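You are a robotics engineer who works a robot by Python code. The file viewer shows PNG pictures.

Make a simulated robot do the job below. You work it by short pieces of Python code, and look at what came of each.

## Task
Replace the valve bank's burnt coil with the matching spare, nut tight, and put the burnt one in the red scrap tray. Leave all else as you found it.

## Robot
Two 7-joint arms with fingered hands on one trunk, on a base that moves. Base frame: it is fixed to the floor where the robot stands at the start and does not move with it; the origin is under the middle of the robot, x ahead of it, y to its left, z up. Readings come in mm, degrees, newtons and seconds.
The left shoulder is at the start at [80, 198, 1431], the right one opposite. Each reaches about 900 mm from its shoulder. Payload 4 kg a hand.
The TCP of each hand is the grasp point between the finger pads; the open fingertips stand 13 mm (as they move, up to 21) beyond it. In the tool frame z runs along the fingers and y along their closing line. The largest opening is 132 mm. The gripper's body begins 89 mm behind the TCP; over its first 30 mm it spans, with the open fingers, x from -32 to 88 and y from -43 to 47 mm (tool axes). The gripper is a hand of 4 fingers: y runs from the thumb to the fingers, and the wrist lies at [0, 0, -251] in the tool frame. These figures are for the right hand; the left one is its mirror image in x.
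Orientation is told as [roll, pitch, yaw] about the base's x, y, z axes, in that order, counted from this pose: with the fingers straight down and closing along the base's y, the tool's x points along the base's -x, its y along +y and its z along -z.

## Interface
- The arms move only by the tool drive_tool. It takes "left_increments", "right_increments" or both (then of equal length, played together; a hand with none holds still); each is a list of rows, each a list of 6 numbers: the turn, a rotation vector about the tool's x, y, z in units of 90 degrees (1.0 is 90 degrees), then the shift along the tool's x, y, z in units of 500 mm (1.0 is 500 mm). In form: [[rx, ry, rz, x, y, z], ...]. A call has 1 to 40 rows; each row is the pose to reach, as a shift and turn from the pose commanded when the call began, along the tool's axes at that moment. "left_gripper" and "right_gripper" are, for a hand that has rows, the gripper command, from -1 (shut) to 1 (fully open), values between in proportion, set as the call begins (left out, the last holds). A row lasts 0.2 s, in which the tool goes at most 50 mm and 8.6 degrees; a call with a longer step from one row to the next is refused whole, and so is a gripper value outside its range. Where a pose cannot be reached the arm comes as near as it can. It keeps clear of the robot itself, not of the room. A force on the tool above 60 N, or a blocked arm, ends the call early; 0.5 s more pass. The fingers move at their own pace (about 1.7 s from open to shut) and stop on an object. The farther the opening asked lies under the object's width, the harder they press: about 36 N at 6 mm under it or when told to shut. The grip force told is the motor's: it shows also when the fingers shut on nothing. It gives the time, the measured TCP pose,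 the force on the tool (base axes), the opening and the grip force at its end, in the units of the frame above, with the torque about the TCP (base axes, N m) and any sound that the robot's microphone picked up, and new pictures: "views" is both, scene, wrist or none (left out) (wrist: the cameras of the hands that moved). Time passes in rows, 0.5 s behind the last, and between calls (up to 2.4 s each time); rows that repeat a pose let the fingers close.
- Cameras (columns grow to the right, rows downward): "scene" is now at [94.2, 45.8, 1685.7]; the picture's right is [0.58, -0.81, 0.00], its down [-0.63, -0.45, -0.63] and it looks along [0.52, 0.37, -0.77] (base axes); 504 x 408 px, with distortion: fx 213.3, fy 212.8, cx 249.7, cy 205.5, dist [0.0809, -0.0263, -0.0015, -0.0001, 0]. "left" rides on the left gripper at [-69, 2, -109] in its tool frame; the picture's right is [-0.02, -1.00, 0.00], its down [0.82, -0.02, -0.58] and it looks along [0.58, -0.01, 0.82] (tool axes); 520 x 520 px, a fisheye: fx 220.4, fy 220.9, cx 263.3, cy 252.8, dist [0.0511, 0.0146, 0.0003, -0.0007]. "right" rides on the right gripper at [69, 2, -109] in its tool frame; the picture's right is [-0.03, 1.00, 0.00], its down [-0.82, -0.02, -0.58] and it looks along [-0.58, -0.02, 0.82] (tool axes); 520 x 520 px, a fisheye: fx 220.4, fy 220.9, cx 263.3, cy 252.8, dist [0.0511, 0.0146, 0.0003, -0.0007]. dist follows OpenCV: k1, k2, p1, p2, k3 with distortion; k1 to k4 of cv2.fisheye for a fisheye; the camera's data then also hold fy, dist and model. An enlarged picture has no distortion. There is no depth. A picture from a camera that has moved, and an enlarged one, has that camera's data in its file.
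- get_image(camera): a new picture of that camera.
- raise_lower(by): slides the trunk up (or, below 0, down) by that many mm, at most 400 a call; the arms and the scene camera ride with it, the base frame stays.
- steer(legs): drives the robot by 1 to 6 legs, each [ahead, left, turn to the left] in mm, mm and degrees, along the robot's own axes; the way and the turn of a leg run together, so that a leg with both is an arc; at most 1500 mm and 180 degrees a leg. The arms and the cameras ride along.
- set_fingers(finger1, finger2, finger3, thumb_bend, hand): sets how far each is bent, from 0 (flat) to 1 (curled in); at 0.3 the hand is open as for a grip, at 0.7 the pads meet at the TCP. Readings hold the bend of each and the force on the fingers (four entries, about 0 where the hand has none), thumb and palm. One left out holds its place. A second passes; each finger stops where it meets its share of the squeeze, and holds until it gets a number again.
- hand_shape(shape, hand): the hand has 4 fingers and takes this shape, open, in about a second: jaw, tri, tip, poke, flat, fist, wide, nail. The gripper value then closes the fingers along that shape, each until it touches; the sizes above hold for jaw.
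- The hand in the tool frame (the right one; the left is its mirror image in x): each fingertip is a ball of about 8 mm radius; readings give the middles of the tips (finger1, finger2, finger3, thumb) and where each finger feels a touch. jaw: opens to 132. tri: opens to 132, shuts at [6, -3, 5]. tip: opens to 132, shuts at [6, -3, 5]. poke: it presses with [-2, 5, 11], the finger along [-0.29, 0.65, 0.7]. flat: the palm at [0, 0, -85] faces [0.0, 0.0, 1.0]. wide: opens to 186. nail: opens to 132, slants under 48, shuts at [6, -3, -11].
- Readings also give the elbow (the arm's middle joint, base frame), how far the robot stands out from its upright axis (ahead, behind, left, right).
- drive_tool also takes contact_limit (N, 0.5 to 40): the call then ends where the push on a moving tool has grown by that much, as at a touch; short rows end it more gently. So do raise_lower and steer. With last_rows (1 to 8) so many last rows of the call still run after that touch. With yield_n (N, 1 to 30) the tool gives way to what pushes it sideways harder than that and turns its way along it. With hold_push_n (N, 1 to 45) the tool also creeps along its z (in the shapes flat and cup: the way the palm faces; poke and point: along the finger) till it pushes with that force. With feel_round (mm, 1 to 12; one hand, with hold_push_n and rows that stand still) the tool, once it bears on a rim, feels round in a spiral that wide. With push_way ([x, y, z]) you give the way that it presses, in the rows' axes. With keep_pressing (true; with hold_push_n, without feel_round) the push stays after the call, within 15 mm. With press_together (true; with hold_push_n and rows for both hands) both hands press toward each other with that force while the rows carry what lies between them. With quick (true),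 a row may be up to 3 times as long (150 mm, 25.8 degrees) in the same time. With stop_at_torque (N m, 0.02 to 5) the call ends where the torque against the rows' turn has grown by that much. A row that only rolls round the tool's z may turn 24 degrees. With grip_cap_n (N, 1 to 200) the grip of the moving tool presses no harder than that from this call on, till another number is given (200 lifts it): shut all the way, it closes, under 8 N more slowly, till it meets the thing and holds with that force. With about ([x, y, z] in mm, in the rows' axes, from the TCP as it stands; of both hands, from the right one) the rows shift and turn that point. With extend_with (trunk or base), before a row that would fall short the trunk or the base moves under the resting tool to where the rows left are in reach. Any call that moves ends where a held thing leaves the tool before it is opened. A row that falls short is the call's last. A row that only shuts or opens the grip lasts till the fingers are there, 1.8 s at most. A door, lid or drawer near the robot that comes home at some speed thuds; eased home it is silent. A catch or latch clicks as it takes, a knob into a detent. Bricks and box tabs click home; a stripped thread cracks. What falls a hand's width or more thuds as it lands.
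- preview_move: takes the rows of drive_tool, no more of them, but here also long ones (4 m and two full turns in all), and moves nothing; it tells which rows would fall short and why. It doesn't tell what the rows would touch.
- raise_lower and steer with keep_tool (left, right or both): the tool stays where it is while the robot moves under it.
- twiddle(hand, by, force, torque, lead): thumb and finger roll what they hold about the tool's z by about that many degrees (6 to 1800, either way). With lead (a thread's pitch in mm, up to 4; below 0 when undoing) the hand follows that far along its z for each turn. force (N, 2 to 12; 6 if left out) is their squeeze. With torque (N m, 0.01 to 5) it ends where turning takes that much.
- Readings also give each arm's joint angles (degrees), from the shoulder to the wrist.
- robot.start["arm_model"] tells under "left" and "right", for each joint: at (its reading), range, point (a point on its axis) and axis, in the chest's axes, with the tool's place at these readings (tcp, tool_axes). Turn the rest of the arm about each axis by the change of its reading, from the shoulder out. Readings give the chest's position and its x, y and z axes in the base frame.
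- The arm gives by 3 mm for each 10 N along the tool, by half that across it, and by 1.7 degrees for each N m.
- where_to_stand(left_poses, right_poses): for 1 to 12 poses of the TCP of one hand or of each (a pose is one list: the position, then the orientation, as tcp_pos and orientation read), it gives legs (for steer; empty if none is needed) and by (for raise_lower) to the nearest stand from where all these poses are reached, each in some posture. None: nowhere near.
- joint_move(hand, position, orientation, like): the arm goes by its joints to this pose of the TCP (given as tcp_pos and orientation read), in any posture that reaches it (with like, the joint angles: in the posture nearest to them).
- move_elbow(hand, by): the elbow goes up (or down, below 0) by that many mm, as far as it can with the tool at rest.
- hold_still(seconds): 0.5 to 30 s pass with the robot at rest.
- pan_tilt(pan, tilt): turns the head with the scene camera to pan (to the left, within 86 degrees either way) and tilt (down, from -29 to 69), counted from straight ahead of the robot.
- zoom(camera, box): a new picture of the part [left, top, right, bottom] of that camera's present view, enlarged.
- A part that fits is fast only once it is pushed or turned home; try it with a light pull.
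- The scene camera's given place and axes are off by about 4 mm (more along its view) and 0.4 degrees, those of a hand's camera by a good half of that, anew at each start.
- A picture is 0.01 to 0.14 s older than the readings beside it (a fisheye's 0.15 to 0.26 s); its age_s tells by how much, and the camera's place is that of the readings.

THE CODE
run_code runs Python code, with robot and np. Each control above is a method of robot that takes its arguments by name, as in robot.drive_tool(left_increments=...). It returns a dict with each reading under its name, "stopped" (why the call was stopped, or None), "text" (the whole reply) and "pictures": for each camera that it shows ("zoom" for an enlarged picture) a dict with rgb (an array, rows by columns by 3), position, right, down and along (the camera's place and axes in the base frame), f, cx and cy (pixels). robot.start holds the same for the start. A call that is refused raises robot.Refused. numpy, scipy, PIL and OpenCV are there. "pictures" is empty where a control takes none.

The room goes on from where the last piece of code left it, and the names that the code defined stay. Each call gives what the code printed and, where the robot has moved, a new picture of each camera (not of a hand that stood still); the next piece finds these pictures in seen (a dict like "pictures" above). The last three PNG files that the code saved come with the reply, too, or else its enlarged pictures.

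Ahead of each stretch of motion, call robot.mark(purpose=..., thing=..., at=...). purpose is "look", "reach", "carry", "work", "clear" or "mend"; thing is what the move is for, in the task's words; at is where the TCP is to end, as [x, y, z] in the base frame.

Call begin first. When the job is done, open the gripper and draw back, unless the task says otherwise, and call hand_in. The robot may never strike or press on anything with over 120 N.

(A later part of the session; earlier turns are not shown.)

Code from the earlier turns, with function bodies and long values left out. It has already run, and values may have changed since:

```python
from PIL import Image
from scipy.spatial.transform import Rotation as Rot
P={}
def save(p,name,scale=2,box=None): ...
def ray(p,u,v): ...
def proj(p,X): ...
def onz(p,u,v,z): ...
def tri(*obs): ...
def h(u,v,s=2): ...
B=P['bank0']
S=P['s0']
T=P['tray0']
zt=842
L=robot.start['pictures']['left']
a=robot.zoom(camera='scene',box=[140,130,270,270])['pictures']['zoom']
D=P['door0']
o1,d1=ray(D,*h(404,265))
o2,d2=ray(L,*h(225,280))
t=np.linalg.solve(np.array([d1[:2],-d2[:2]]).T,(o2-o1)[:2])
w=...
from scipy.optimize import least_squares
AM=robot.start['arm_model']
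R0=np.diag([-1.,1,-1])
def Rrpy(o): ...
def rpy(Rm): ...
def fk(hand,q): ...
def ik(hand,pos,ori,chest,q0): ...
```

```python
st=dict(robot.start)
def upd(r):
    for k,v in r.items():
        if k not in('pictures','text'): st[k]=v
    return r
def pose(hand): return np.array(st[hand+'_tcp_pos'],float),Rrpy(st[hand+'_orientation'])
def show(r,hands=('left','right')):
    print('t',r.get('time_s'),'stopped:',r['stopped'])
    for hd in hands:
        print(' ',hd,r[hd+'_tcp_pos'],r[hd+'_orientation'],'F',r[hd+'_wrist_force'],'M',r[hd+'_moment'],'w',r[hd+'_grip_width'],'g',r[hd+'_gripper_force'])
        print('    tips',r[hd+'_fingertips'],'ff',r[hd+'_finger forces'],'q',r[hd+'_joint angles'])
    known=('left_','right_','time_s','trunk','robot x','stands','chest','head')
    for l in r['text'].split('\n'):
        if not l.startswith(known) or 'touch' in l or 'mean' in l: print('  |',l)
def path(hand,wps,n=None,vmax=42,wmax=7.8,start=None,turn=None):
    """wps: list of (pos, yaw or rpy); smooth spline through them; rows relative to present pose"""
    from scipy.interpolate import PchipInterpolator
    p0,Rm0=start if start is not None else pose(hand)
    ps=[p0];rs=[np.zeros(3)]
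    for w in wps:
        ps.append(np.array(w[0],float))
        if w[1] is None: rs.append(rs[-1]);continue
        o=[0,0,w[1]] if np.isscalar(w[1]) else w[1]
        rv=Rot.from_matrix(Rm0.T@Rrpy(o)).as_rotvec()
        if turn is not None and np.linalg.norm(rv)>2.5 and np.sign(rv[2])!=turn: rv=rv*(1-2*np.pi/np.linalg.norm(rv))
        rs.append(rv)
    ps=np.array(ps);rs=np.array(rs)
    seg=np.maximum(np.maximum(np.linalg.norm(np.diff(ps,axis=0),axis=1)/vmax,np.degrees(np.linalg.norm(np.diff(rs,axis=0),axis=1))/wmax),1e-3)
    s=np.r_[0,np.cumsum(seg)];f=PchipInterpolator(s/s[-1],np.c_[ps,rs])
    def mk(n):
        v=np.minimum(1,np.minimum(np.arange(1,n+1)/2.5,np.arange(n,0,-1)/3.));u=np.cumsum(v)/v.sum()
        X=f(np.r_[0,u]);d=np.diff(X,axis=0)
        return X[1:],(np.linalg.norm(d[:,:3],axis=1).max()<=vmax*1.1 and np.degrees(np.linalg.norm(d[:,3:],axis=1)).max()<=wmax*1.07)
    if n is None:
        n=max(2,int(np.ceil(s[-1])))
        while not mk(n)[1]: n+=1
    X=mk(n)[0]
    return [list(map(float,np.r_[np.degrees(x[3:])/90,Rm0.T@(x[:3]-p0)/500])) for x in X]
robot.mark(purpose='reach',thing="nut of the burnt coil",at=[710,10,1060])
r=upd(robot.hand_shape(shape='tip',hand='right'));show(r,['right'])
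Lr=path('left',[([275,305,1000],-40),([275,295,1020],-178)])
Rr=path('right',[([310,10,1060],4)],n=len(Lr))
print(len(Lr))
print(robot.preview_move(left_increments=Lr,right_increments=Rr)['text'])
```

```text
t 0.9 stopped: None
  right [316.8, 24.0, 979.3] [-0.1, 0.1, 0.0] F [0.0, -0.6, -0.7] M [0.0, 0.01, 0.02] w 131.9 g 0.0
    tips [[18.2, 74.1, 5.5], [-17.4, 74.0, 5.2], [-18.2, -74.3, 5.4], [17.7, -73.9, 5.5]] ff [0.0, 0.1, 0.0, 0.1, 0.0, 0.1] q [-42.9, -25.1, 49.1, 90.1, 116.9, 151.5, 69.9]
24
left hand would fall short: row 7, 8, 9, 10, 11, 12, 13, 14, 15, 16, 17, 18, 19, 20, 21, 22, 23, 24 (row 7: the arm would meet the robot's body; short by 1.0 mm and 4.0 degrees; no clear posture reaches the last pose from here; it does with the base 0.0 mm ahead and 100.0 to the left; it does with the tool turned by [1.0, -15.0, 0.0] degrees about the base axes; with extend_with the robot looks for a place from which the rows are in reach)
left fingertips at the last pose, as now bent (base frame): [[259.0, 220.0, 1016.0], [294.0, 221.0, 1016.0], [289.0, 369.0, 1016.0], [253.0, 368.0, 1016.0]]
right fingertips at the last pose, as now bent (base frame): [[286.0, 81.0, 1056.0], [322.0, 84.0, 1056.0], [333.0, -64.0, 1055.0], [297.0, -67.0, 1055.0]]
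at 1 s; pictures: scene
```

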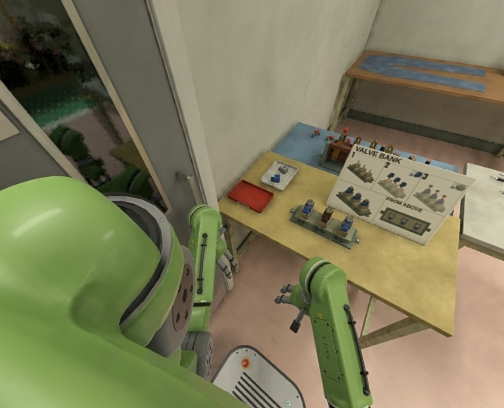

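```python
for w in ([([320,305,985],-30),([350,290,1010],-178)],[([340,300,985],-30),([380,290,1010],-178)]):
    Lr=path('left',w)
    Rr=path('right',[([310,10,1060],4)],n=len(Lr))
    print(len(Lr),robot.preview_move(left_increments=Lr,right_increments=Rr)['text'])
```

```text
24 every row is in reach
left fingertips at the last pose, as now bent (base frame): [[334.0, 215.0, 1006.0], [369.0, 216.0, 1006.0], [364.0, 364.0, 1006.0], [328.0, 363.0, 1006.0]]
right fingertips at the last pose, as now bent (base frame): [[286.0, 81.0, 1056.0], [322.0, 84.0, 1056.0], [333.0, -64.0, 1055.0], [297.0, -67.0, 1055.0]]
24 every row is in reach
left fingertips at the last pose, as now bent (base frame): [[364.0, 215.0, 1006.0], [399.0, 216.0, 1006.0], [394.0, 364.0, 1006.0], [358.0, 363.0, 1006.0]]
right fingertips at the last pose, as now bent (base frame): [[286.0, 81.0, 1056.0], [322.0, 84.0, 1056.0], [333.0, -64.0, 1055.0], [297.0, -67.0, 1055.0]]
at 1 s; pictures: scene
```

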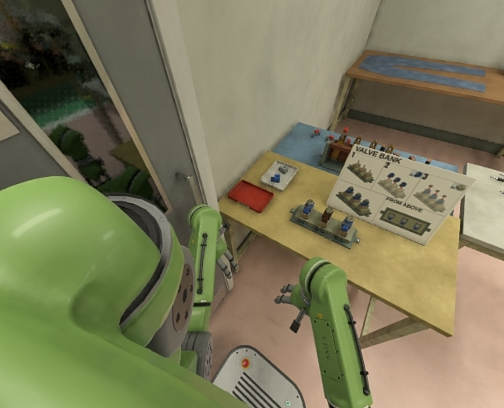

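```python
Lr=path('left',[([320,305,985],-30),([350,290,1010],-178)])
Rr=path('right',[([310,10,1060],4)],n=len(Lr))
r=upd(robot.drive_tool(left_increments=Lr,right_increments=Rr));show(r);print(r['stands out'])
```

```text
t 6.7 stopped: None
  left [349.0, 289.2, 1010.8] [0.1, -0.1, -178.0] F [-0.4, 0.1, -0.3] M [0.02, 0.02, 0.01] w 131.8 g 0.1
    tips [[-18.6, 73.5, 5.3], [17.6, 74.0, 5.0], [17.9, -74.1, 4.6], [-17.9, -75.1, 5.2]] ff [0.0, 0.0, 0.0, 0.1, 0.0, 0.1] q [18.8, -39.9, 63.1, 92.3, 66.3, -155.1, -40.7]
  right [309.7, 9.5, 1061.7] [0.3, -0.2, 4.1] F [-0.7, -0.3, -0.3] M [0.0, 0.01, -0.01] w 131.9 g 0.0
    tips [[18.2, 74.1, 5.5], [-17.4, 74.0, 5.2], [-18.2, -74.3, 5.4], [17.7, -73.9, 5.5]] ff [0.0, 0.0, 0.0, 0.1, 0.0, 0.0] q [-41.9, -46.1, 86.6, 75.3, 114.0, 155.0, 61.8]
  | left joints allow a turn about the tool's z of: [140.0, 0.0]
  | right joints allow a turn about the tool's z of: [110.0, -240.0]
[410.0, 275.0, 373.0, 362.0]
at 7 s; pictures: scene, right, left
```

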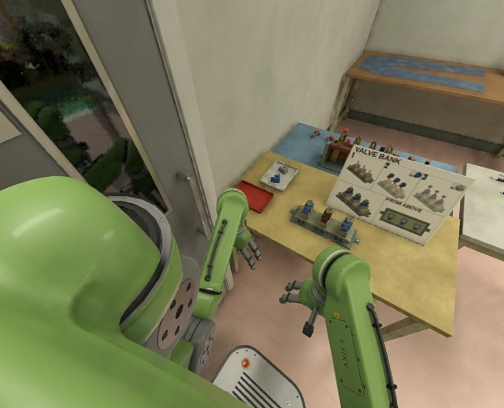

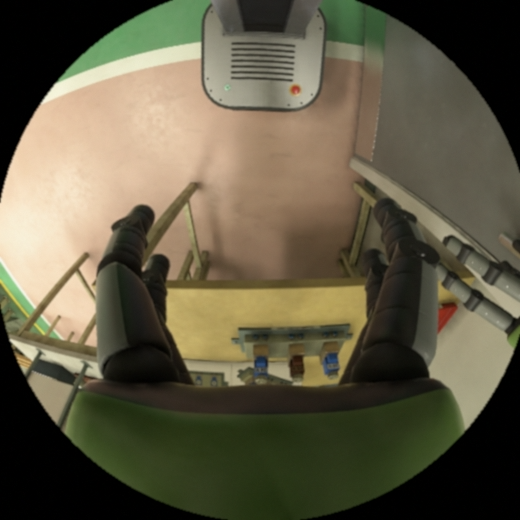

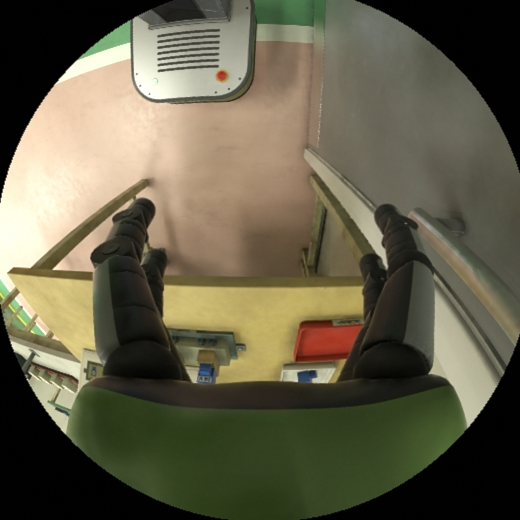

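```python
P['r1']=seen['right'];P['l1']=seen['left']
P['rb1']=robot.zoom(camera='right',box=[235,295,355,395])['pictures']['zoom']
P['lt1']=robot.zoom(camera='left',box=[270,305,370,395])['pictures']['zoom']
robot.mark(purpose='reach',thing="nut of the burnt coil",at=[710,10,1060])
r=upd(robot.steer(legs=[[400,0,0]]));show(r);print(r['robot x, y, heading'],r['chest position'])
save(P['rb1'],'a.png');save(P['lt1'],'b.png')
```

```text
t 10.9 stopped: None
  left [754.2, 287.6, 1010.6] [-0.5, 0.0, -178.3] F [-0.1, -0.5, 0.2] M [-0.01, 0.03, -0.01] w 131.8 g 0.0
    tips [[-18.6, 73.5, 5.3], [17.6, 74.0, 5.0], [17.9, -74.1, 4.6], [-17.9, -75.1, 5.2]] ff [0.0, 0.0, 0.0, 0.1, 0.0, 0.0] q [18.6, -39.2, 62.3, 93.3, 68.2, -157.7, -38.3]
  right [714.7, 8.0, 1061.4] [0.3, -0.1, 3.8] F [0.2, 0.3, -0.8] M [0.0, 0.02, 0.02] w 131.9 g 0.2
    tips [[18.2, 74.1, 5.5], [-17.4, 74.0, 5.2], [-18.2, -74.3, 5.4], [17.7, -73.9, 5.5]] ff [0.0, 0.0, 0.0, 0.0, 0.0, 0.1] q [-41.9, -46.5, 87.8, 74.7, 113.5, 155.6, 61.2]
[404.2, -0.5, -0.2] [406.6, 0.1, 1429.4]
at 11 s; pictures: scene, right, left, a.png, b.png
```

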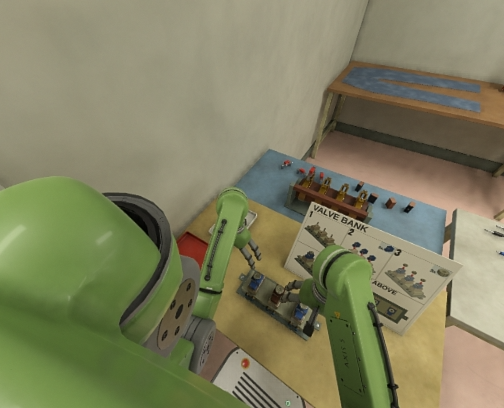

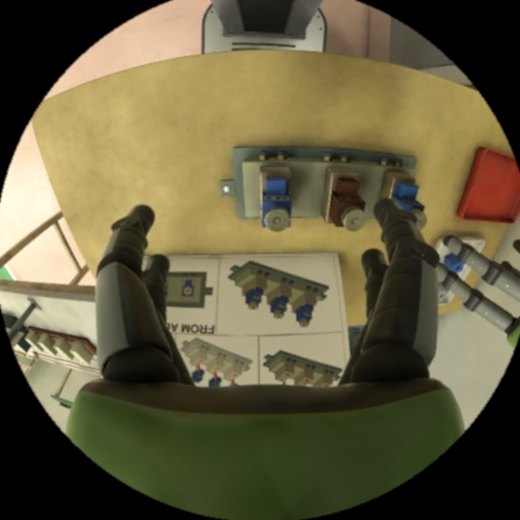

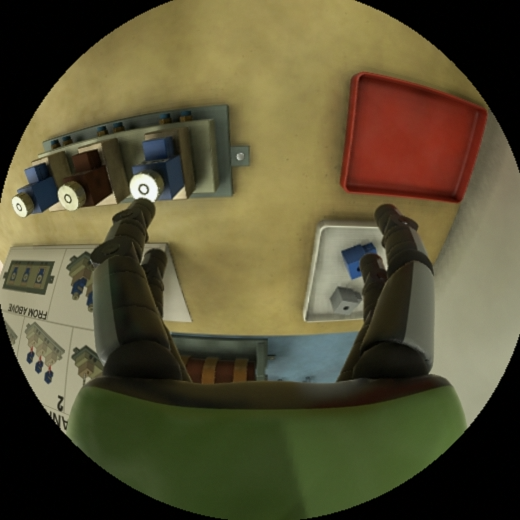

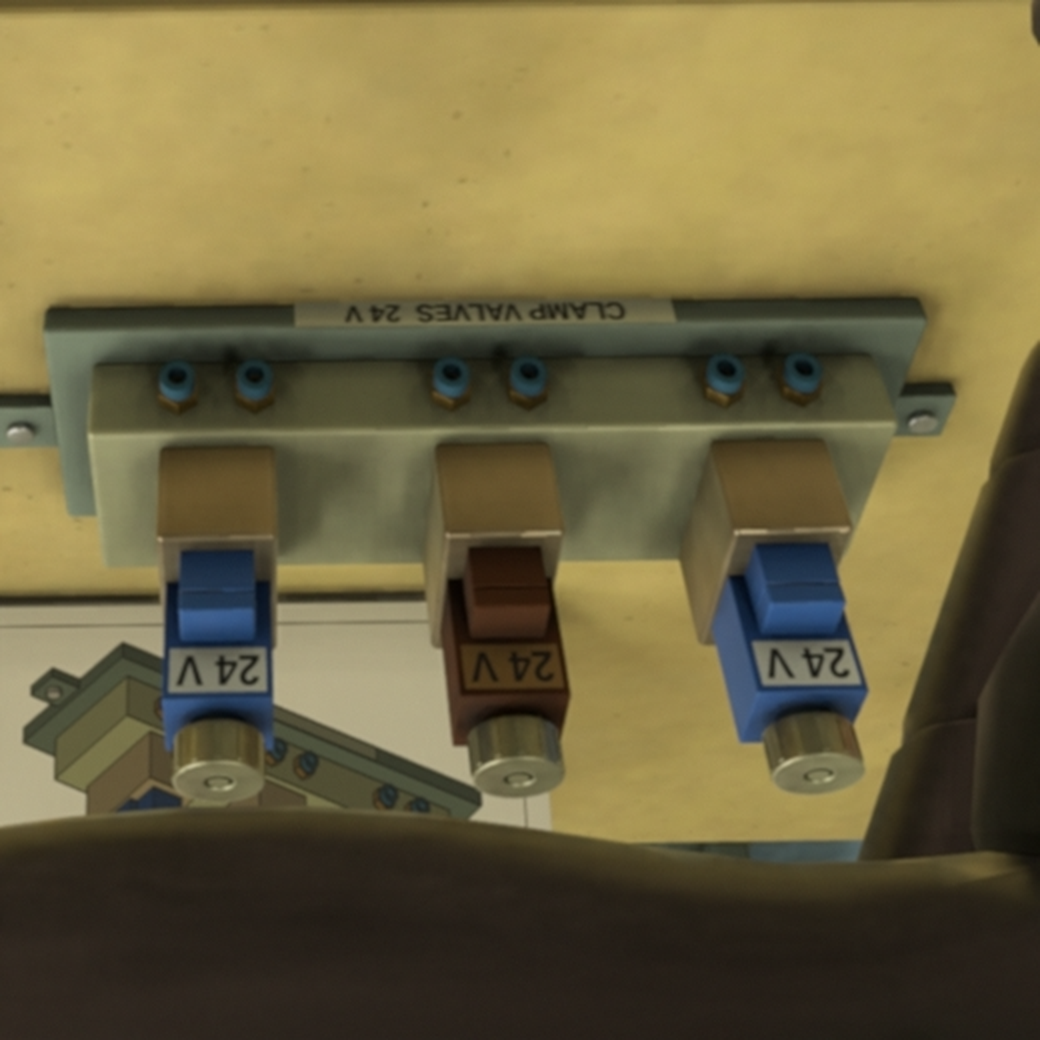

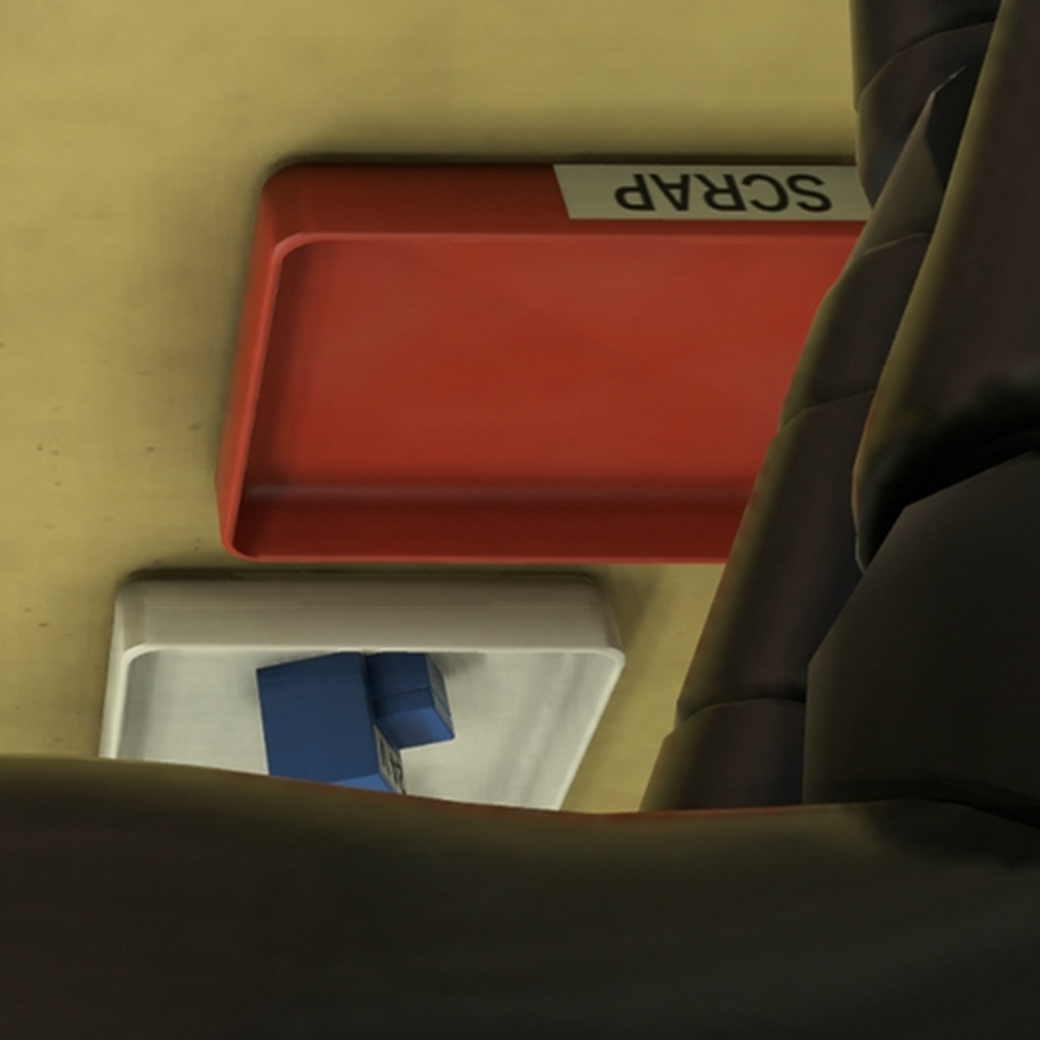

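```python
P['r2']=seen['right'];P['l2']=seen['left'];P['s2']=seen['scene']
def zoom(cam,box,key,fn=None,scale=2):
    P[key]=robot.zoom(camera=cam,box=box)['pictures']['zoom']
    P[key]['st']=dict(st)
    if fn: save(P[key],fn,scale)
    return P[key]
zoom('right',[245,125,385,265],'rb2','a.png')
zoom('left',[45,110,195,235],'lb2','b.png')
zoom('scene',[232,265,316,335],'sb2','c.png');
```

```text
at 11 s; pictures: a.png, b.png, c.png
```

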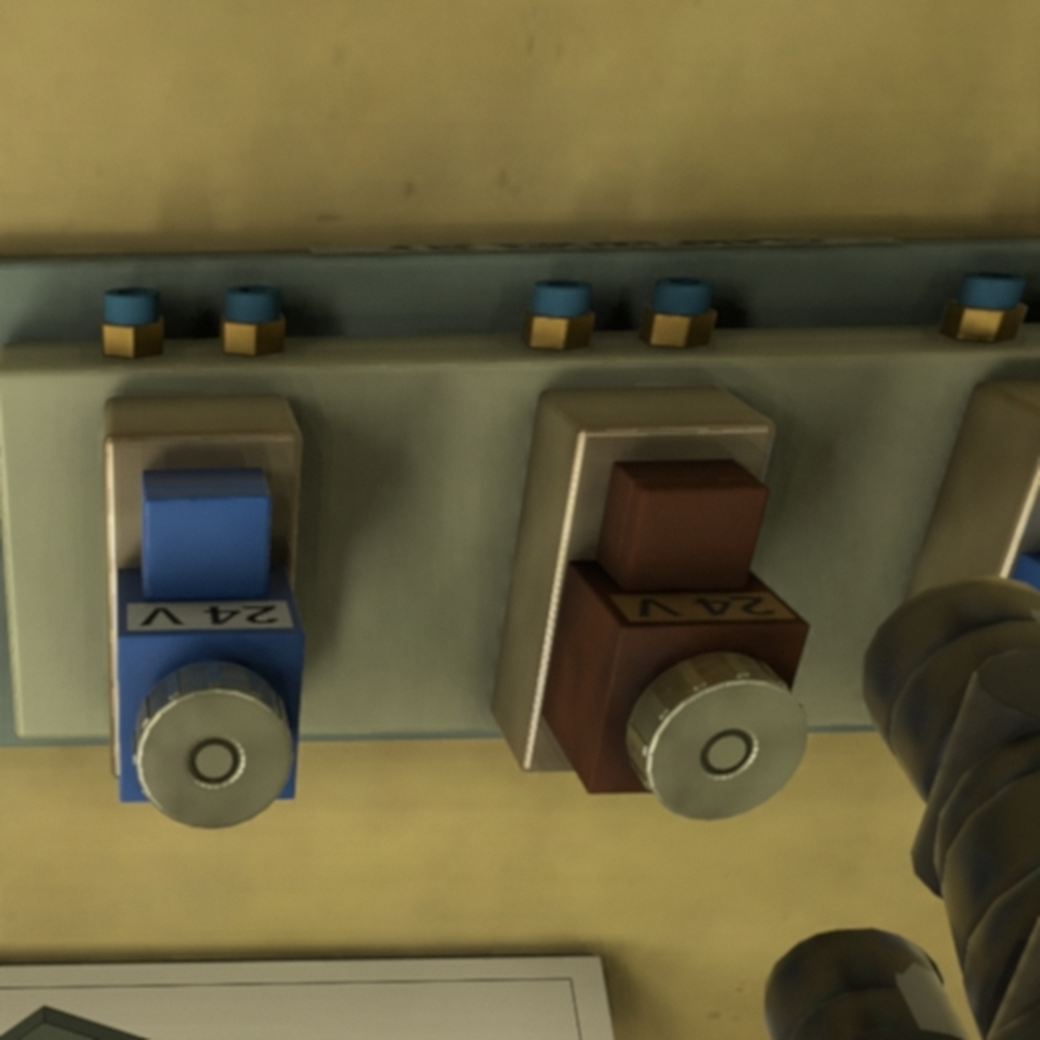

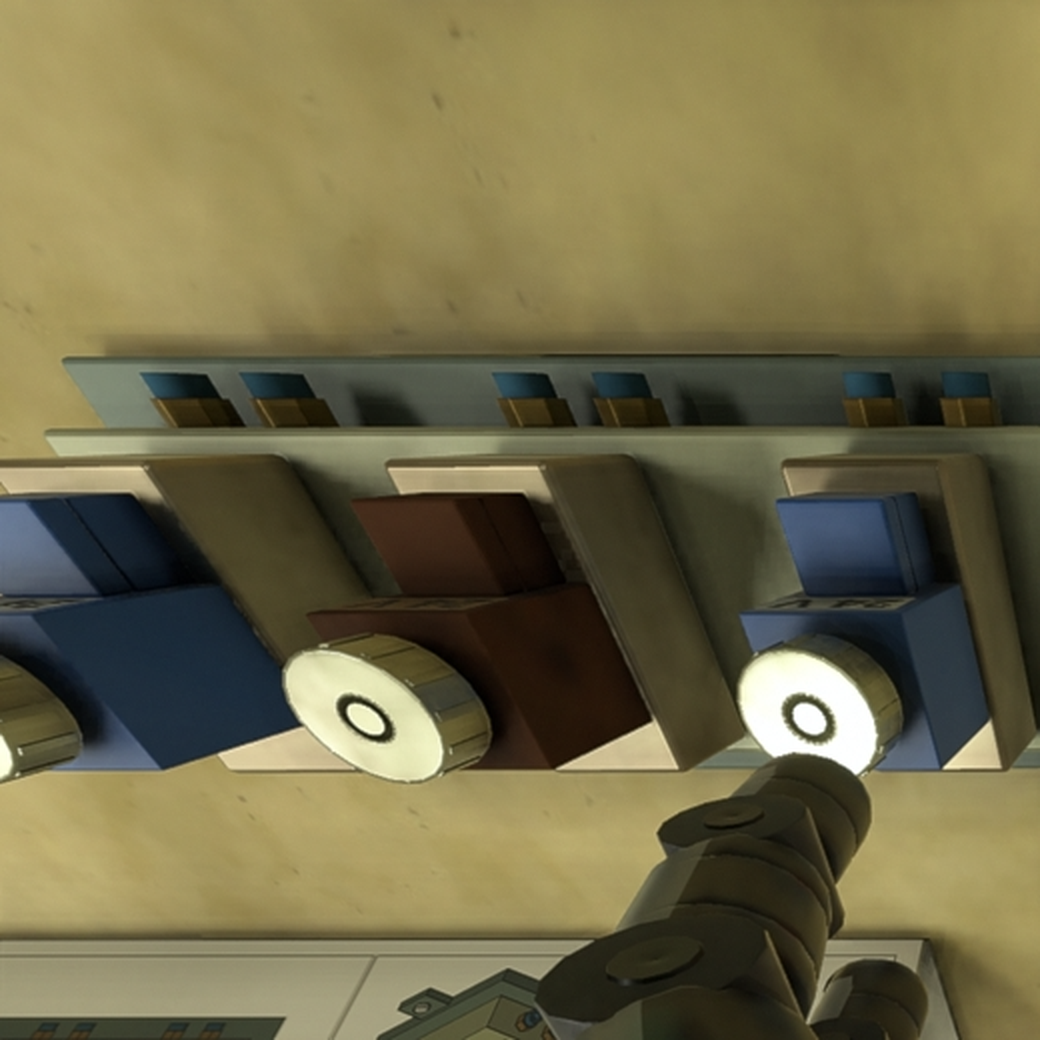

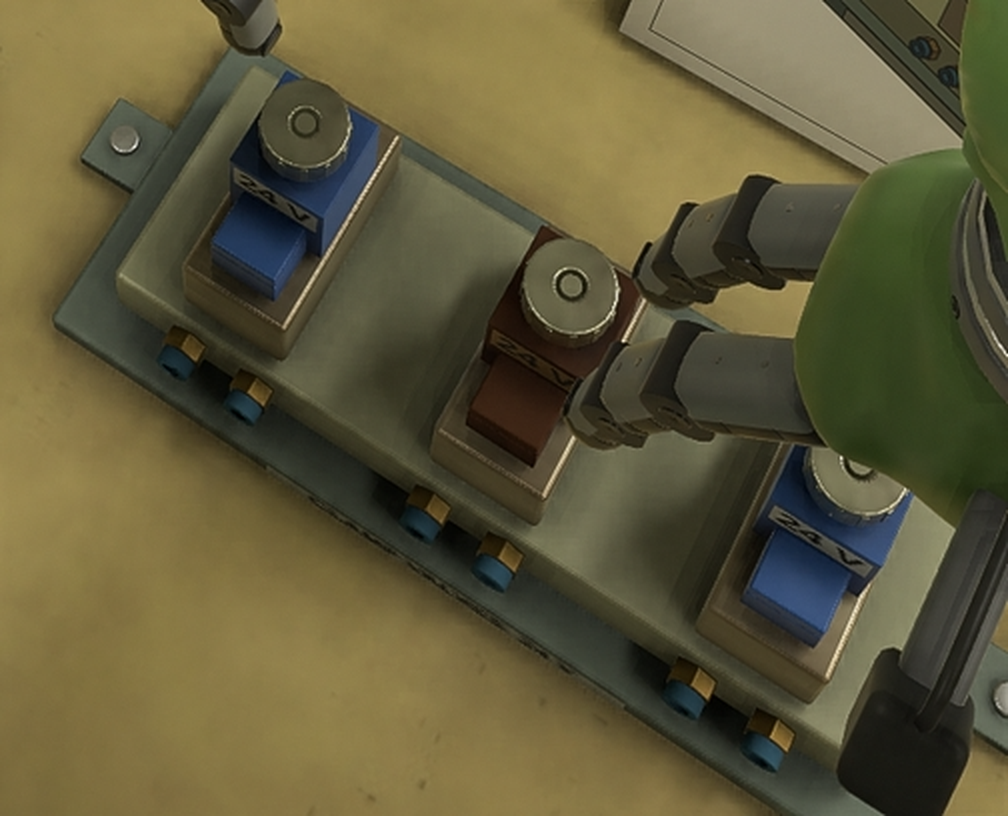

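```python
OBS=[]
def add(key,cam,pts,s=2,sig=0.7):
    for n,(u,v) in pts.items():
        OBS.append((key,cam,n,*h(u,v,s),sig))
add('rb1','right',dict(nutR=(218,781),nutM=(517,778),nutL=(820,775),TFR=(455,695),TFL=(570,694),TBR=(453,745),BFR=(448,580),boltR=(20,432),boltL=(921,422),plFR=(48,310),plFL=(918,298)))
add('rb2','right',dict(nutR=(213,762),nutM=(728,752),TFR=(622,626),TFL=(808,623),TBR=(588,793),BFR=(571,562),BBR=(541,714),CFR=(639,490),CFL=(767,487),kFR=(582,432),kFL=(773,427),kBR=(527,769),card=(600,957)))
add('lb2','left',dict(nutM=(365,718),nutL=(810,718),TFR=(307,614),TFL=(466,612),TBL=(555,768),BFL=(586,584),BBL=(651,720),CFR=(352,499),CFL=(464,497),kFR=(388,465),kFL=(541,465),kBL=(682,769),card=(923,940)))
add('sb2','scene',dict(nutL=(305,122),nutM=(570,285),boltL=(124,140),card=(620,31),CFR=(537,447),CFL=(471,405),TBL=(543,226)))
add('bank0','scene',dict(nutL=(353,191),nutM=(573,288),nutR=(807,388),boltL=(151,293),boltR=(888,633),plFR=(804,744),card=(526,228)))
add('rb0','right',dict(boltR=(117,610),plFR=(133,504)))
add('l2','left',dict(boltL=(240,156)),1,0.5);add('r2','right',dict(boltR=(227,188)),1,0.5)
CAL={c:np.zeros(6) for c in('left','right','scene')}
def corr(p,e,e2=None):
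    q=dict(p);A=np.array([p['right'],p['down'],p['along']]).T
    if e2 is not None: e=e+e2
    q['position']=np.array(p['position'])+A@e[:3]
    A=A@Rot.from_rotvec(np.radians(e[3:])).as_matrix()
    q['right'],q['down'],q['along']=A.T
    return q
def BA(extra=None,verbose=True):
    names=sorted({o[2] for o in OBS});keys=sorted({o[0] for o in OBS});cams=['left','right','scene']
    X0=[]
    for n in names:
        ob=[(P[o[0]],o[3],o[4]) for o in OBS if o[2]==n]
        X0.append(tri(*ob)[0] if len(ob)>1 else onz(*ob[0],930))
    X0=np.array(X0);N=len(names)
    byk={k:[o for o in OBS if o[0]==k] for k in keys}
    def f(x):
        X=dict(zip(names,x[:3*N].reshape(-1,3)));E=x[3*N:3*N+18].reshape(3,6);E2=x[3*N+18:].reshape(-1,6)
        res=[]
        for i,k in enumerate(keys):
            ob=byk[k];p=corr(P[k],E[cams.index(ob[0][1])],E2[i])
            uv=proj(p,[X[o[2]] for o in ob]);res.append(((uv-np.array([o[3:5] for o in ob]))/np.array([[o[5]] for o in ob])).ravel())
        res.append((E/np.array([[2.5]*3+[.25]*3]*2+[[4,4,6,.4,.4,.4]])).ravel())
        res.append((E2/np.array([.4]*3+[.1]*3)).ravel())
        res.append(((x[:3*N]-X0.ravel())/300))
        if extra: res.append(np.array(extra(X)).ravel())
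        return np.concatenate(res)
    s=least_squares(f,np.r_[X0.ravel(),np.zeros(18+6*len(keys))],loss='soft_l1',f_scale=2.,x_scale='jac')
    X=dict(zip(names,s.x[:3*N].reshape(-1,3)));E=s.x[3*N:3*N+18].reshape(3,6)
    sd=np.sqrt(np.diag(np.linalg.pinv(s.jac.T@s.jac)))
    for c,e in zip(cams,E): CAL[c]=e
    global PE;PE=dict(zip(keys,s.x[3*N+18:].reshape(-1,6)))
    if verbose:
        for i,n in enumerate(names): print(n,X[n],sd[3*i:3*i+3].round(1))
        for j,c in enumerate(cams): print(c,CAL[c],sd[3*N+6*j:3*N+6*j+6])
        i=0
        for k in keys:
            for o in byk[k]:
                if np.abs(s.fun[i:i+2]).max()>2: print('  res',k,o[2],s.fun[i:i+2])
                i+=2
        print('cost',s.cost)
    return X
def ex(X):
    r=[X['nutR'][2]-X['nutM'][2],X['nutL'][2]-X['nutM'][2],X['boltR'][2]-X['boltL'][2],X['plFR'][2]-X['plFL'][2],X['card'][2]-X['plFL'][2]]
    r+=[X[k][2]-X['TFR'][2] for k in('TFL','TBL','TBR')]+[X[k][2]-X['BFR'][2] for k in('BFL','BBL','BBR','kFR','kFL','kBR','kBL')]
    for k in('FR','FL','BL','BR'): r+=list((X['T'+k]-X['B'+k])[:2])
    r=np.array(r)/0.3;r[4]*=0.2
    return r
X=BA(ex)
```

```text
BBL [759.5  123.93 916.82] [1.8 1.8 2. ]
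BBR [761.37  92.49 916.73] [1.9 1.8 2. ]
BFL [727.95 121.91 916.94] [1.8 1.8 2. ]
BFR [730.03  91.23 916.76] [1.8 1.8 2. ]
CFL [710.43 116.49 932.86] [1.8 1.8 2. ]
CFR [711.65  94.72 933.5 ] [1.8 1.8 2. ]
TBL [759.57 124.04 949.92] [1.8 1.8 2. ]
TBR [761.35  92.58 950.23] [1.8 1.8 2. ]
TFL [727.91 122.14 950.27] [1.8 1.8 1.9]
TFR [729.84  90.89 950.18] [1.8 1.8 1.9]
boltL [735.89 259.82 857.89] [1.9 2.  2.1]
boltR [752.58 -45.66 857.91] [2.1 1.9 2.1]
card [864.37 146.89 853.75] [2.1 2.  2.4]
kBL [772.21 126.68 916.76] [1.9 1.9 2. ]
kBR [773.8   92.12 916.76] [1.9 1.9 2. ]
kFL [704.72 122.2  916.65] [1.8 1.8 2. ]
kFR [706.86  88.6  916.17] [1.8 1.8 2. ]
nutL [739.61 193.08 966.03] [1.8 1.8 2. ]
nutM [744.5  107.58 965.92] [1.8 1.8 1.9]
nutR [749.38  22.36 965.87] [1.8 1.8 2. ]
plFL [676.11 243.47 851.87] [2.5 2.1 2.3]
plFR [693.02 -35.6  851.81] [2.3 1.9 2.3]
left [ 0.32 -0.17 -0.03  0.2   0.01 -0.15] [1.85 1.78 1.81 0.19 0.19 0.19]
right [-0.32 -0.56  0.54 -0.03 -0.26  0.19] [1.79 1.78 1.79 0.12 0.15 0.12]
scene [ 1.12 -2.8  -1.24 -0.1  -0.65  0.12] [2.51 2.71 2.62 0.18 0.17 0.17]
  res lb2 CFL [-0.38  2.13]
  res rb1 TFR [ 3.12 -0.25]
cost 31.78747097189443
at 11 s; pictures: none, as the robot has not moved
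```

```python
def C(key,cam): return corr(P[key],CAL[cam],PE.get(key))
p=C('rb2','right');print('nut dia',np.linalg.norm(onz(p,*h(137,762),966)-onz(p,*h(292,762),966)))
def g(w): return 2*w/132-1
robot.mark(purpose='reach',thing="nut of the burnt coil",at=[750,110,1005])
rows=path('right',[([748,108,1008],3.3)],vmax=22)
print(len(rows))
r=upd(robot.drive_tool(right_increments=rows,right_gripper=g(42)));show(r,['right'])
```

```text
nut dia 25.818535009536635
7
t 12.8 stopped: None
  right [748.1, 108.0, 1007.7] [0.0, -0.1, 3.4] F [0.6, 0.7, -0.4] M [0.02, -0.01, 0.02] w 43.3 g 0.1
    tips [[17.9, 25.4, 5.6], [-18.2, 26.3, 5.0], [-18.0, -26.9, 5.2], [17.6, -31.9, 5.3]] ff [0.1, 0.1, 0.0, 0.0, 0.0, 0.0] q [-49.6, -16.4, 65.5, 61.3, 123.9, 142.5, 80.1]
  | right joints allow a turn about the tool's z of: [110.0, -260.0]
at 13 s; pictures: scene, right
```

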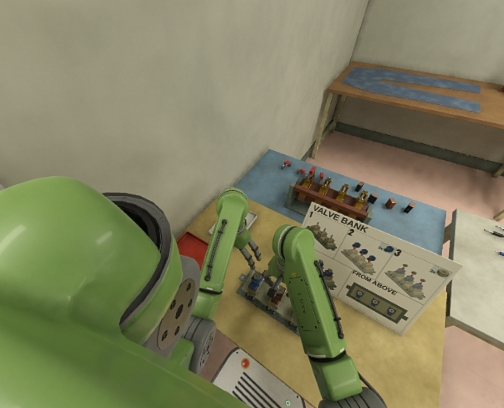

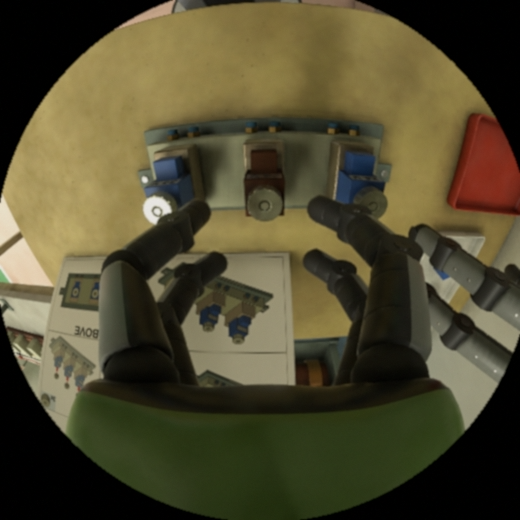

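```python
P['r3']=seen['right']
q=robot.get_image(camera='right');print(q.keys(),q['text'])
zoom('right',[180,130,350,300],'rb3','a.png')
zoom('left',[30,130,190,290],'lb3','b.png')
zoom('right',[225,135,305,225],'rn3','c.png')
print(r['text'])
```

```text
dict_keys(['stopped', 'text', 'taken', 'pictures']) taken
time_s: 12.8
left_tcp_pos: [753.9, 287.8, 1010.2]
left_orientation: [-0.4, 0.0, -178.3]
left_wrist_force: [0.6, 0.4, 0.5]
left_moment: [0.0, -0.03, 0.02]
left_grip_width: 131.8
left_gripper_force: 0.0
left_shape: jaw
left_bend: [0.3, 0.3, 0.3, 0.3]
left_finger forces: [0.0, 0.1, 0.0, 0.0, 0.1, 0.0]
left_fingertips: [[-18.6, 73.5, 5.3], [17.6, 74.0, 5.0], [17.9, -74.1, 4.6], [-17.9, -75.1, 5.2]]
left_joint angles: [18.6, -38.9, 61.6, 93.6, 67.9, -157.4, -38.6]
left_elbow: [477.9, 195.4, 1158.1]
right_tcp_pos: [748.1, 108.0, 1007.7]
right_orientation: [0.0, -0.1, 3.4]
right_wrist_force: [0.6, 0.7, -0.4]
right_moment: [0.02, -0.01, 0.02]
right_grip_width: 43.3
right_gripper_force: 0.1
right_shape: tip
right_bend: [0.59, 0.59, 0.59, 0.55]
right_finger forces: [0.1, 0.1, 0.0, 0.0, 0.0, 0.0]
right_fingertips: [[17.9, 25.4, 5.6], [-18.2, 26.3, 5.0], [-18.0, -26.9, 5.2], [17.6, -31.9, 5.3]]
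right_joint angles: [-49.6, -16.4, 65.5, 61.3, 123.9, 142.5, 80.1]
right_elbow: [553.4, -120.0, 1187.0]
right joints allow a turn about the tool's z of: [110.0, -260.0]
trunk travel left (down, up): [-839.0, 1.0]
robot x, y, heading: [404.2, -0.5, -0.2]
stands out: [410.0, 275.0, 374.0, 319.0]
chest position: [405.6, 0.7, 1431.3]
chest axes: [[1.0, -0.004, -0.0011], [0.0039, 1.0, -0.0009], [0.0011, 0.0009, 1.0]]
head pan, tilt: [35.5, 50.7]
at 13 s; pictures: a.png, b.png, c.png
```

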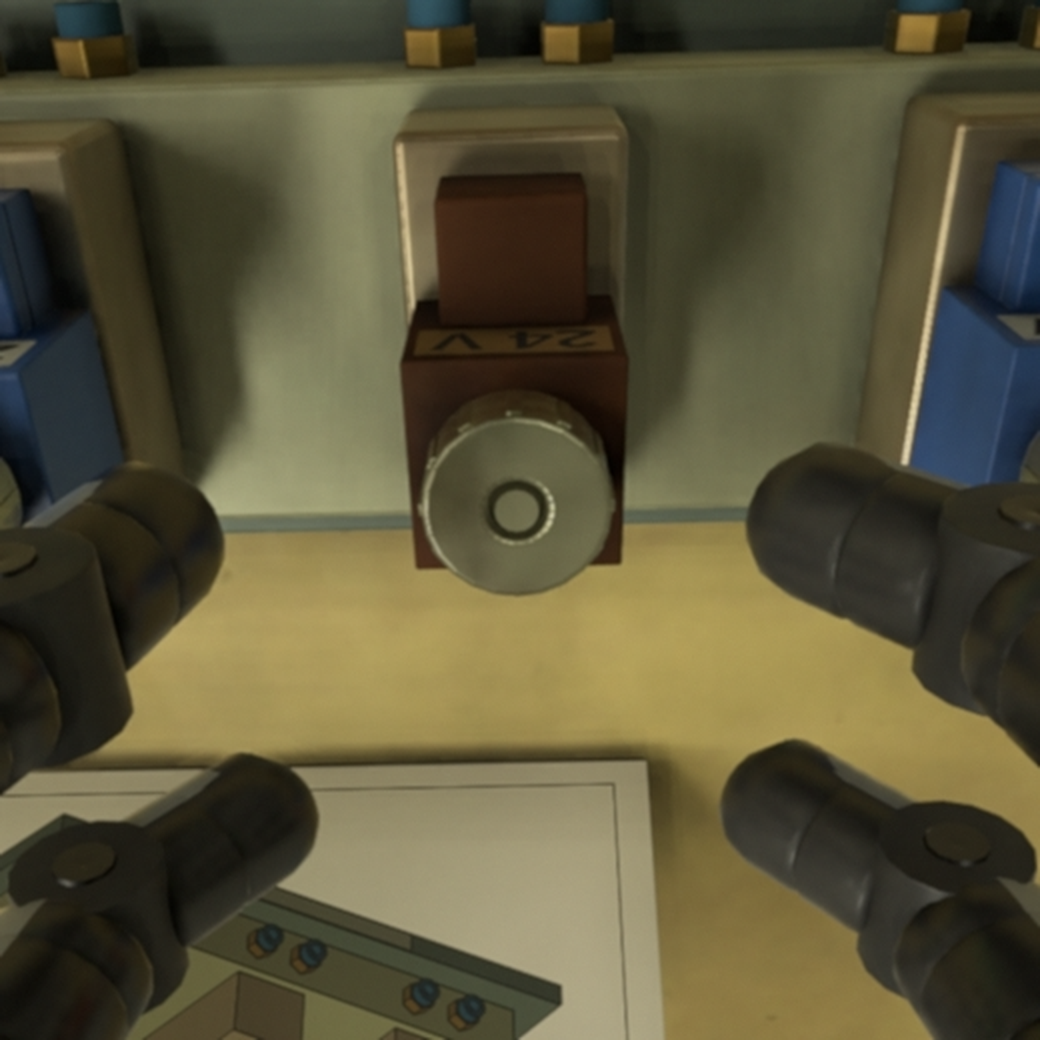

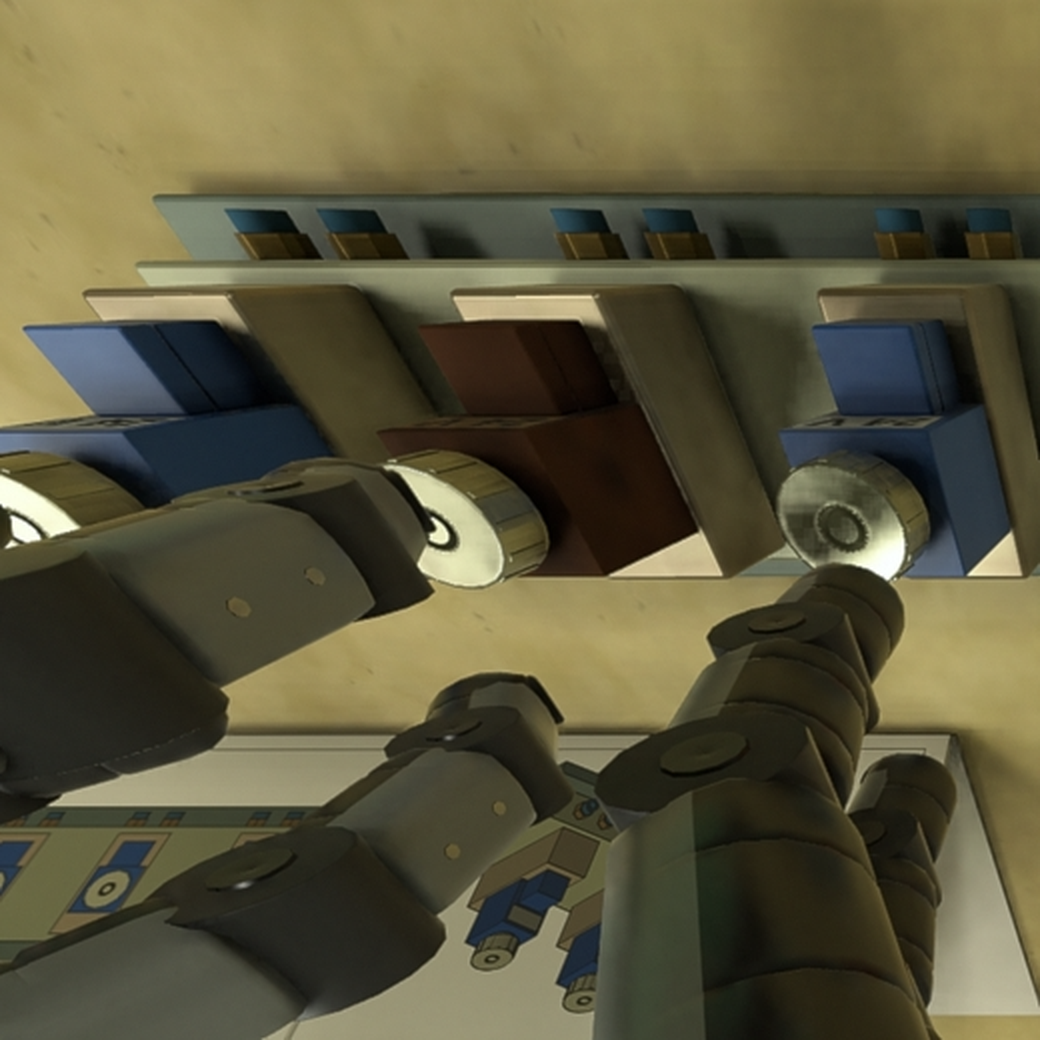

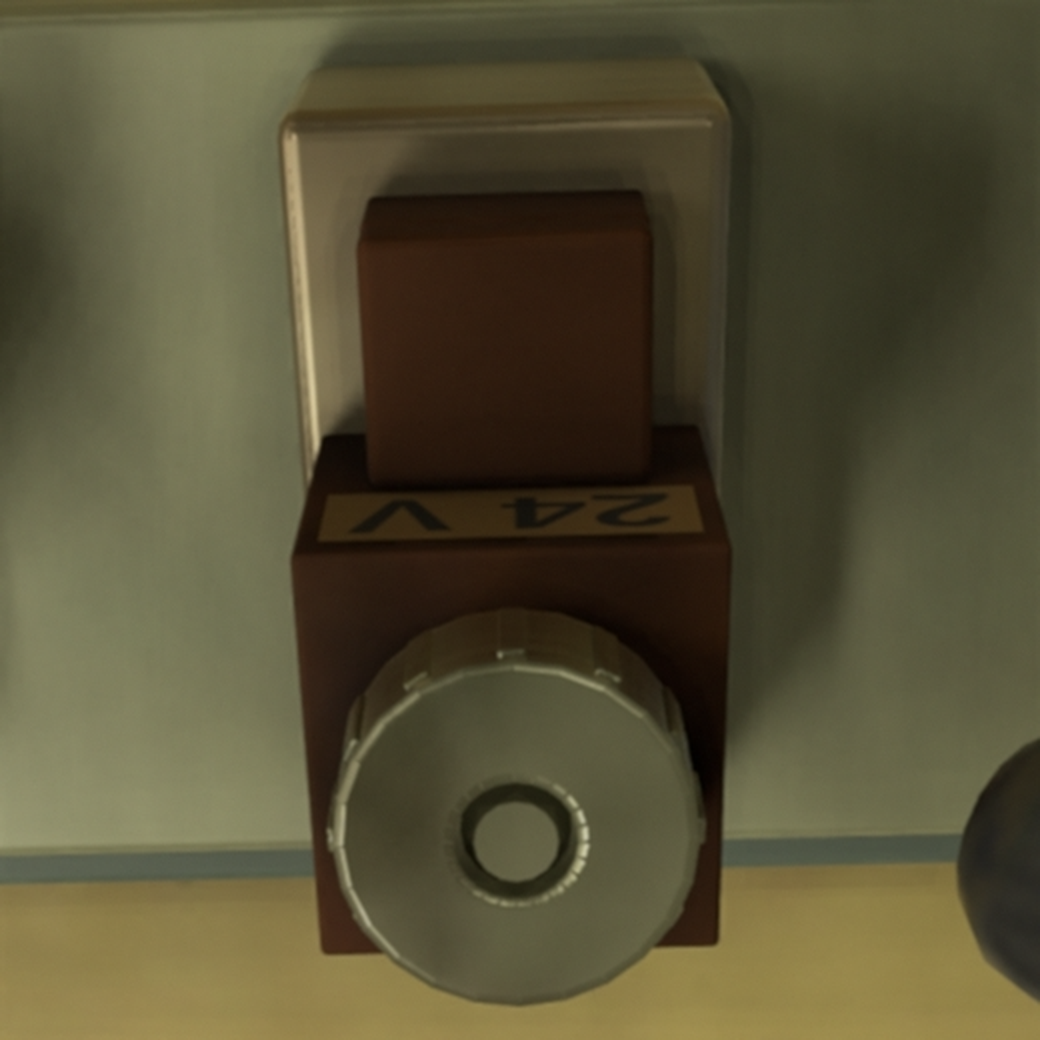

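```python
add('rn3','right',dict(nutM=(516,841),TFR=(292,556),TFL=(731,546),TBR=(323,953),TBL=(718,944),BFR=(323,435),BFL=(698,426),CFR=(359,240),CFL=(652,232),kFR=(285,125),kFL=(720,117)),sig=1.0)
add('rb3','right',dict(nutM=(517,511),card=(647,760)))
add('r3','right',dict(nutR=(158,209),nutL=(372,203),boltR=(145,179),boltL=(385,172)),1,0.7)
X=BA(ex)
from PIL import ImageDraw
def overlay(key,cam,fn,pts=(),balls=(),lines=(),scale=2,cal=True):
    p=C(key,cam) if cal else P[key]
    im=Image.fromarray(np.asarray(p['rgb']).astype(np.uint8));im=im.resize((im.width*scale,im.height*scale),Image.LANCZOS);d=ImageDraw.Draw(im)
    T=lambda Xs:(proj(p,Xs)+0.5)*scale-0.5
    for q in pts:
        u,v=T(q)[0];d.line([u-5,v,u+5,v],fill='red');d.line([u,v-5,u,v+5],fill='red')
    for c,rad in balls:
        w=c-p['position'];D=np.linalg.norm(w);w=w/D;a=np.cross(w,[1,0,0.2]);a/=np.linalg.norm(a);b=np.cross(w,a)
        t=np.linspace(0,2*np.pi,60)[:,None];uv=T(c+rad/np.sqrt(1-(rad/D)**2)*(a*np.cos(t)+b*np.sin(t)))
        d.line([tuple(x) for x in uv],fill='yellow')
    for l in lines: d.line([tuple(x) for x in T(l)],fill='lime')
    im.save(fn)
def tips(hand,s=None):
    s=s or st
    return np.array(s[hand+'_tcp_pos'])+np.array(s[hand+'_fingertips'])@Rrpy(s[hand+'_orientation']).T
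overlay('rb3','right','a.png',pts=list(X.values()),balls=[(t,8) for t in tips('right')])
overlay('lb3','left','b.png',pts=list(X.values()),balls=[(t,8) for t in np.r_[tips('right'),tips('left')]])
```

```text
BBL [758.78 124.42 916.88] [1.8 1.8 1.9]
BBR [760.63  92.79 916.78] [1.8 1.8 1.9]
BFL [727.25 122.57 917.09] [1.8 1.8 1.9]
BFR [729.11  91.26 916.82] [1.8 1.8 1.9]
CFL [709.83 116.78 932.77] [1.8 1.8 1.9]
CFR [710.97  95.13 933.44] [1.8 1.8 1.9]
TBL [758.91 124.55 949.9 ] [1.8 1.8 1.9]
TBR [760.66  92.89 950.12] [1.8 1.8 1.9]
TFL [727.31 122.67 950.2 ] [1.8 1.8 1.9]
TFR [729.15  91.13 950.08] [1.8 1.8 1.9]
boltL [735.14 260.08 857.46] [1.9 1.9 2. ]
boltR [753.03 -45.34 857.44] [2.  1.9 2. ]
card [863.34 147.41 853.82] [2.  1.9 2.3]
kBL [771.42 127.2  916.82] [1.9 1.9 1.9]
kBR [772.97  92.42 916.82] [1.8 1.8 1.9]
kFL [704.14 122.53 916.67] [1.8 1.8 1.9]
kFR [706.01  88.59 916.11] [1.8 1.8 1.9]
nutL [738.93 193.27 965.63] [1.8 1.8 1.9]
nutM [743.88 107.86 965.66] [1.8 1.8 1.9]
nutR [748.97  22.75 965.59] [1.8 1.8 1.9]
plFL [675.11 243.34 851.89] [2.4 2.1 2.2]
plFR [692.74 -35.26 851.82] [2.3 1.9 2.2]
left [ 0.84 -0.68 -0.11  0.26 -0.02 -0.19] [1.8  1.75 1.78 0.18 0.19 0.19]
right [-0.64  0.22  0.64  0.05 -0.2   0.1 ] [1.75 1.73 1.76 0.1  0.12 0.11]
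scene [ 1.22 -2.06 -0.44 -0.11 -0.7   0.03] [2.46 2.6  2.5  0.17 0.16 0.16]
  res lb2 CFL [-0.36  2.45]
  res lb2 kFR [-2.6  -0.52]
  res r3 nutL [1.95 2.2 ]
  res rb1 TFR [ 3.06 -0.24]
cost 51.843146226555774
at 13 s; pictures: a.png, b.png
```

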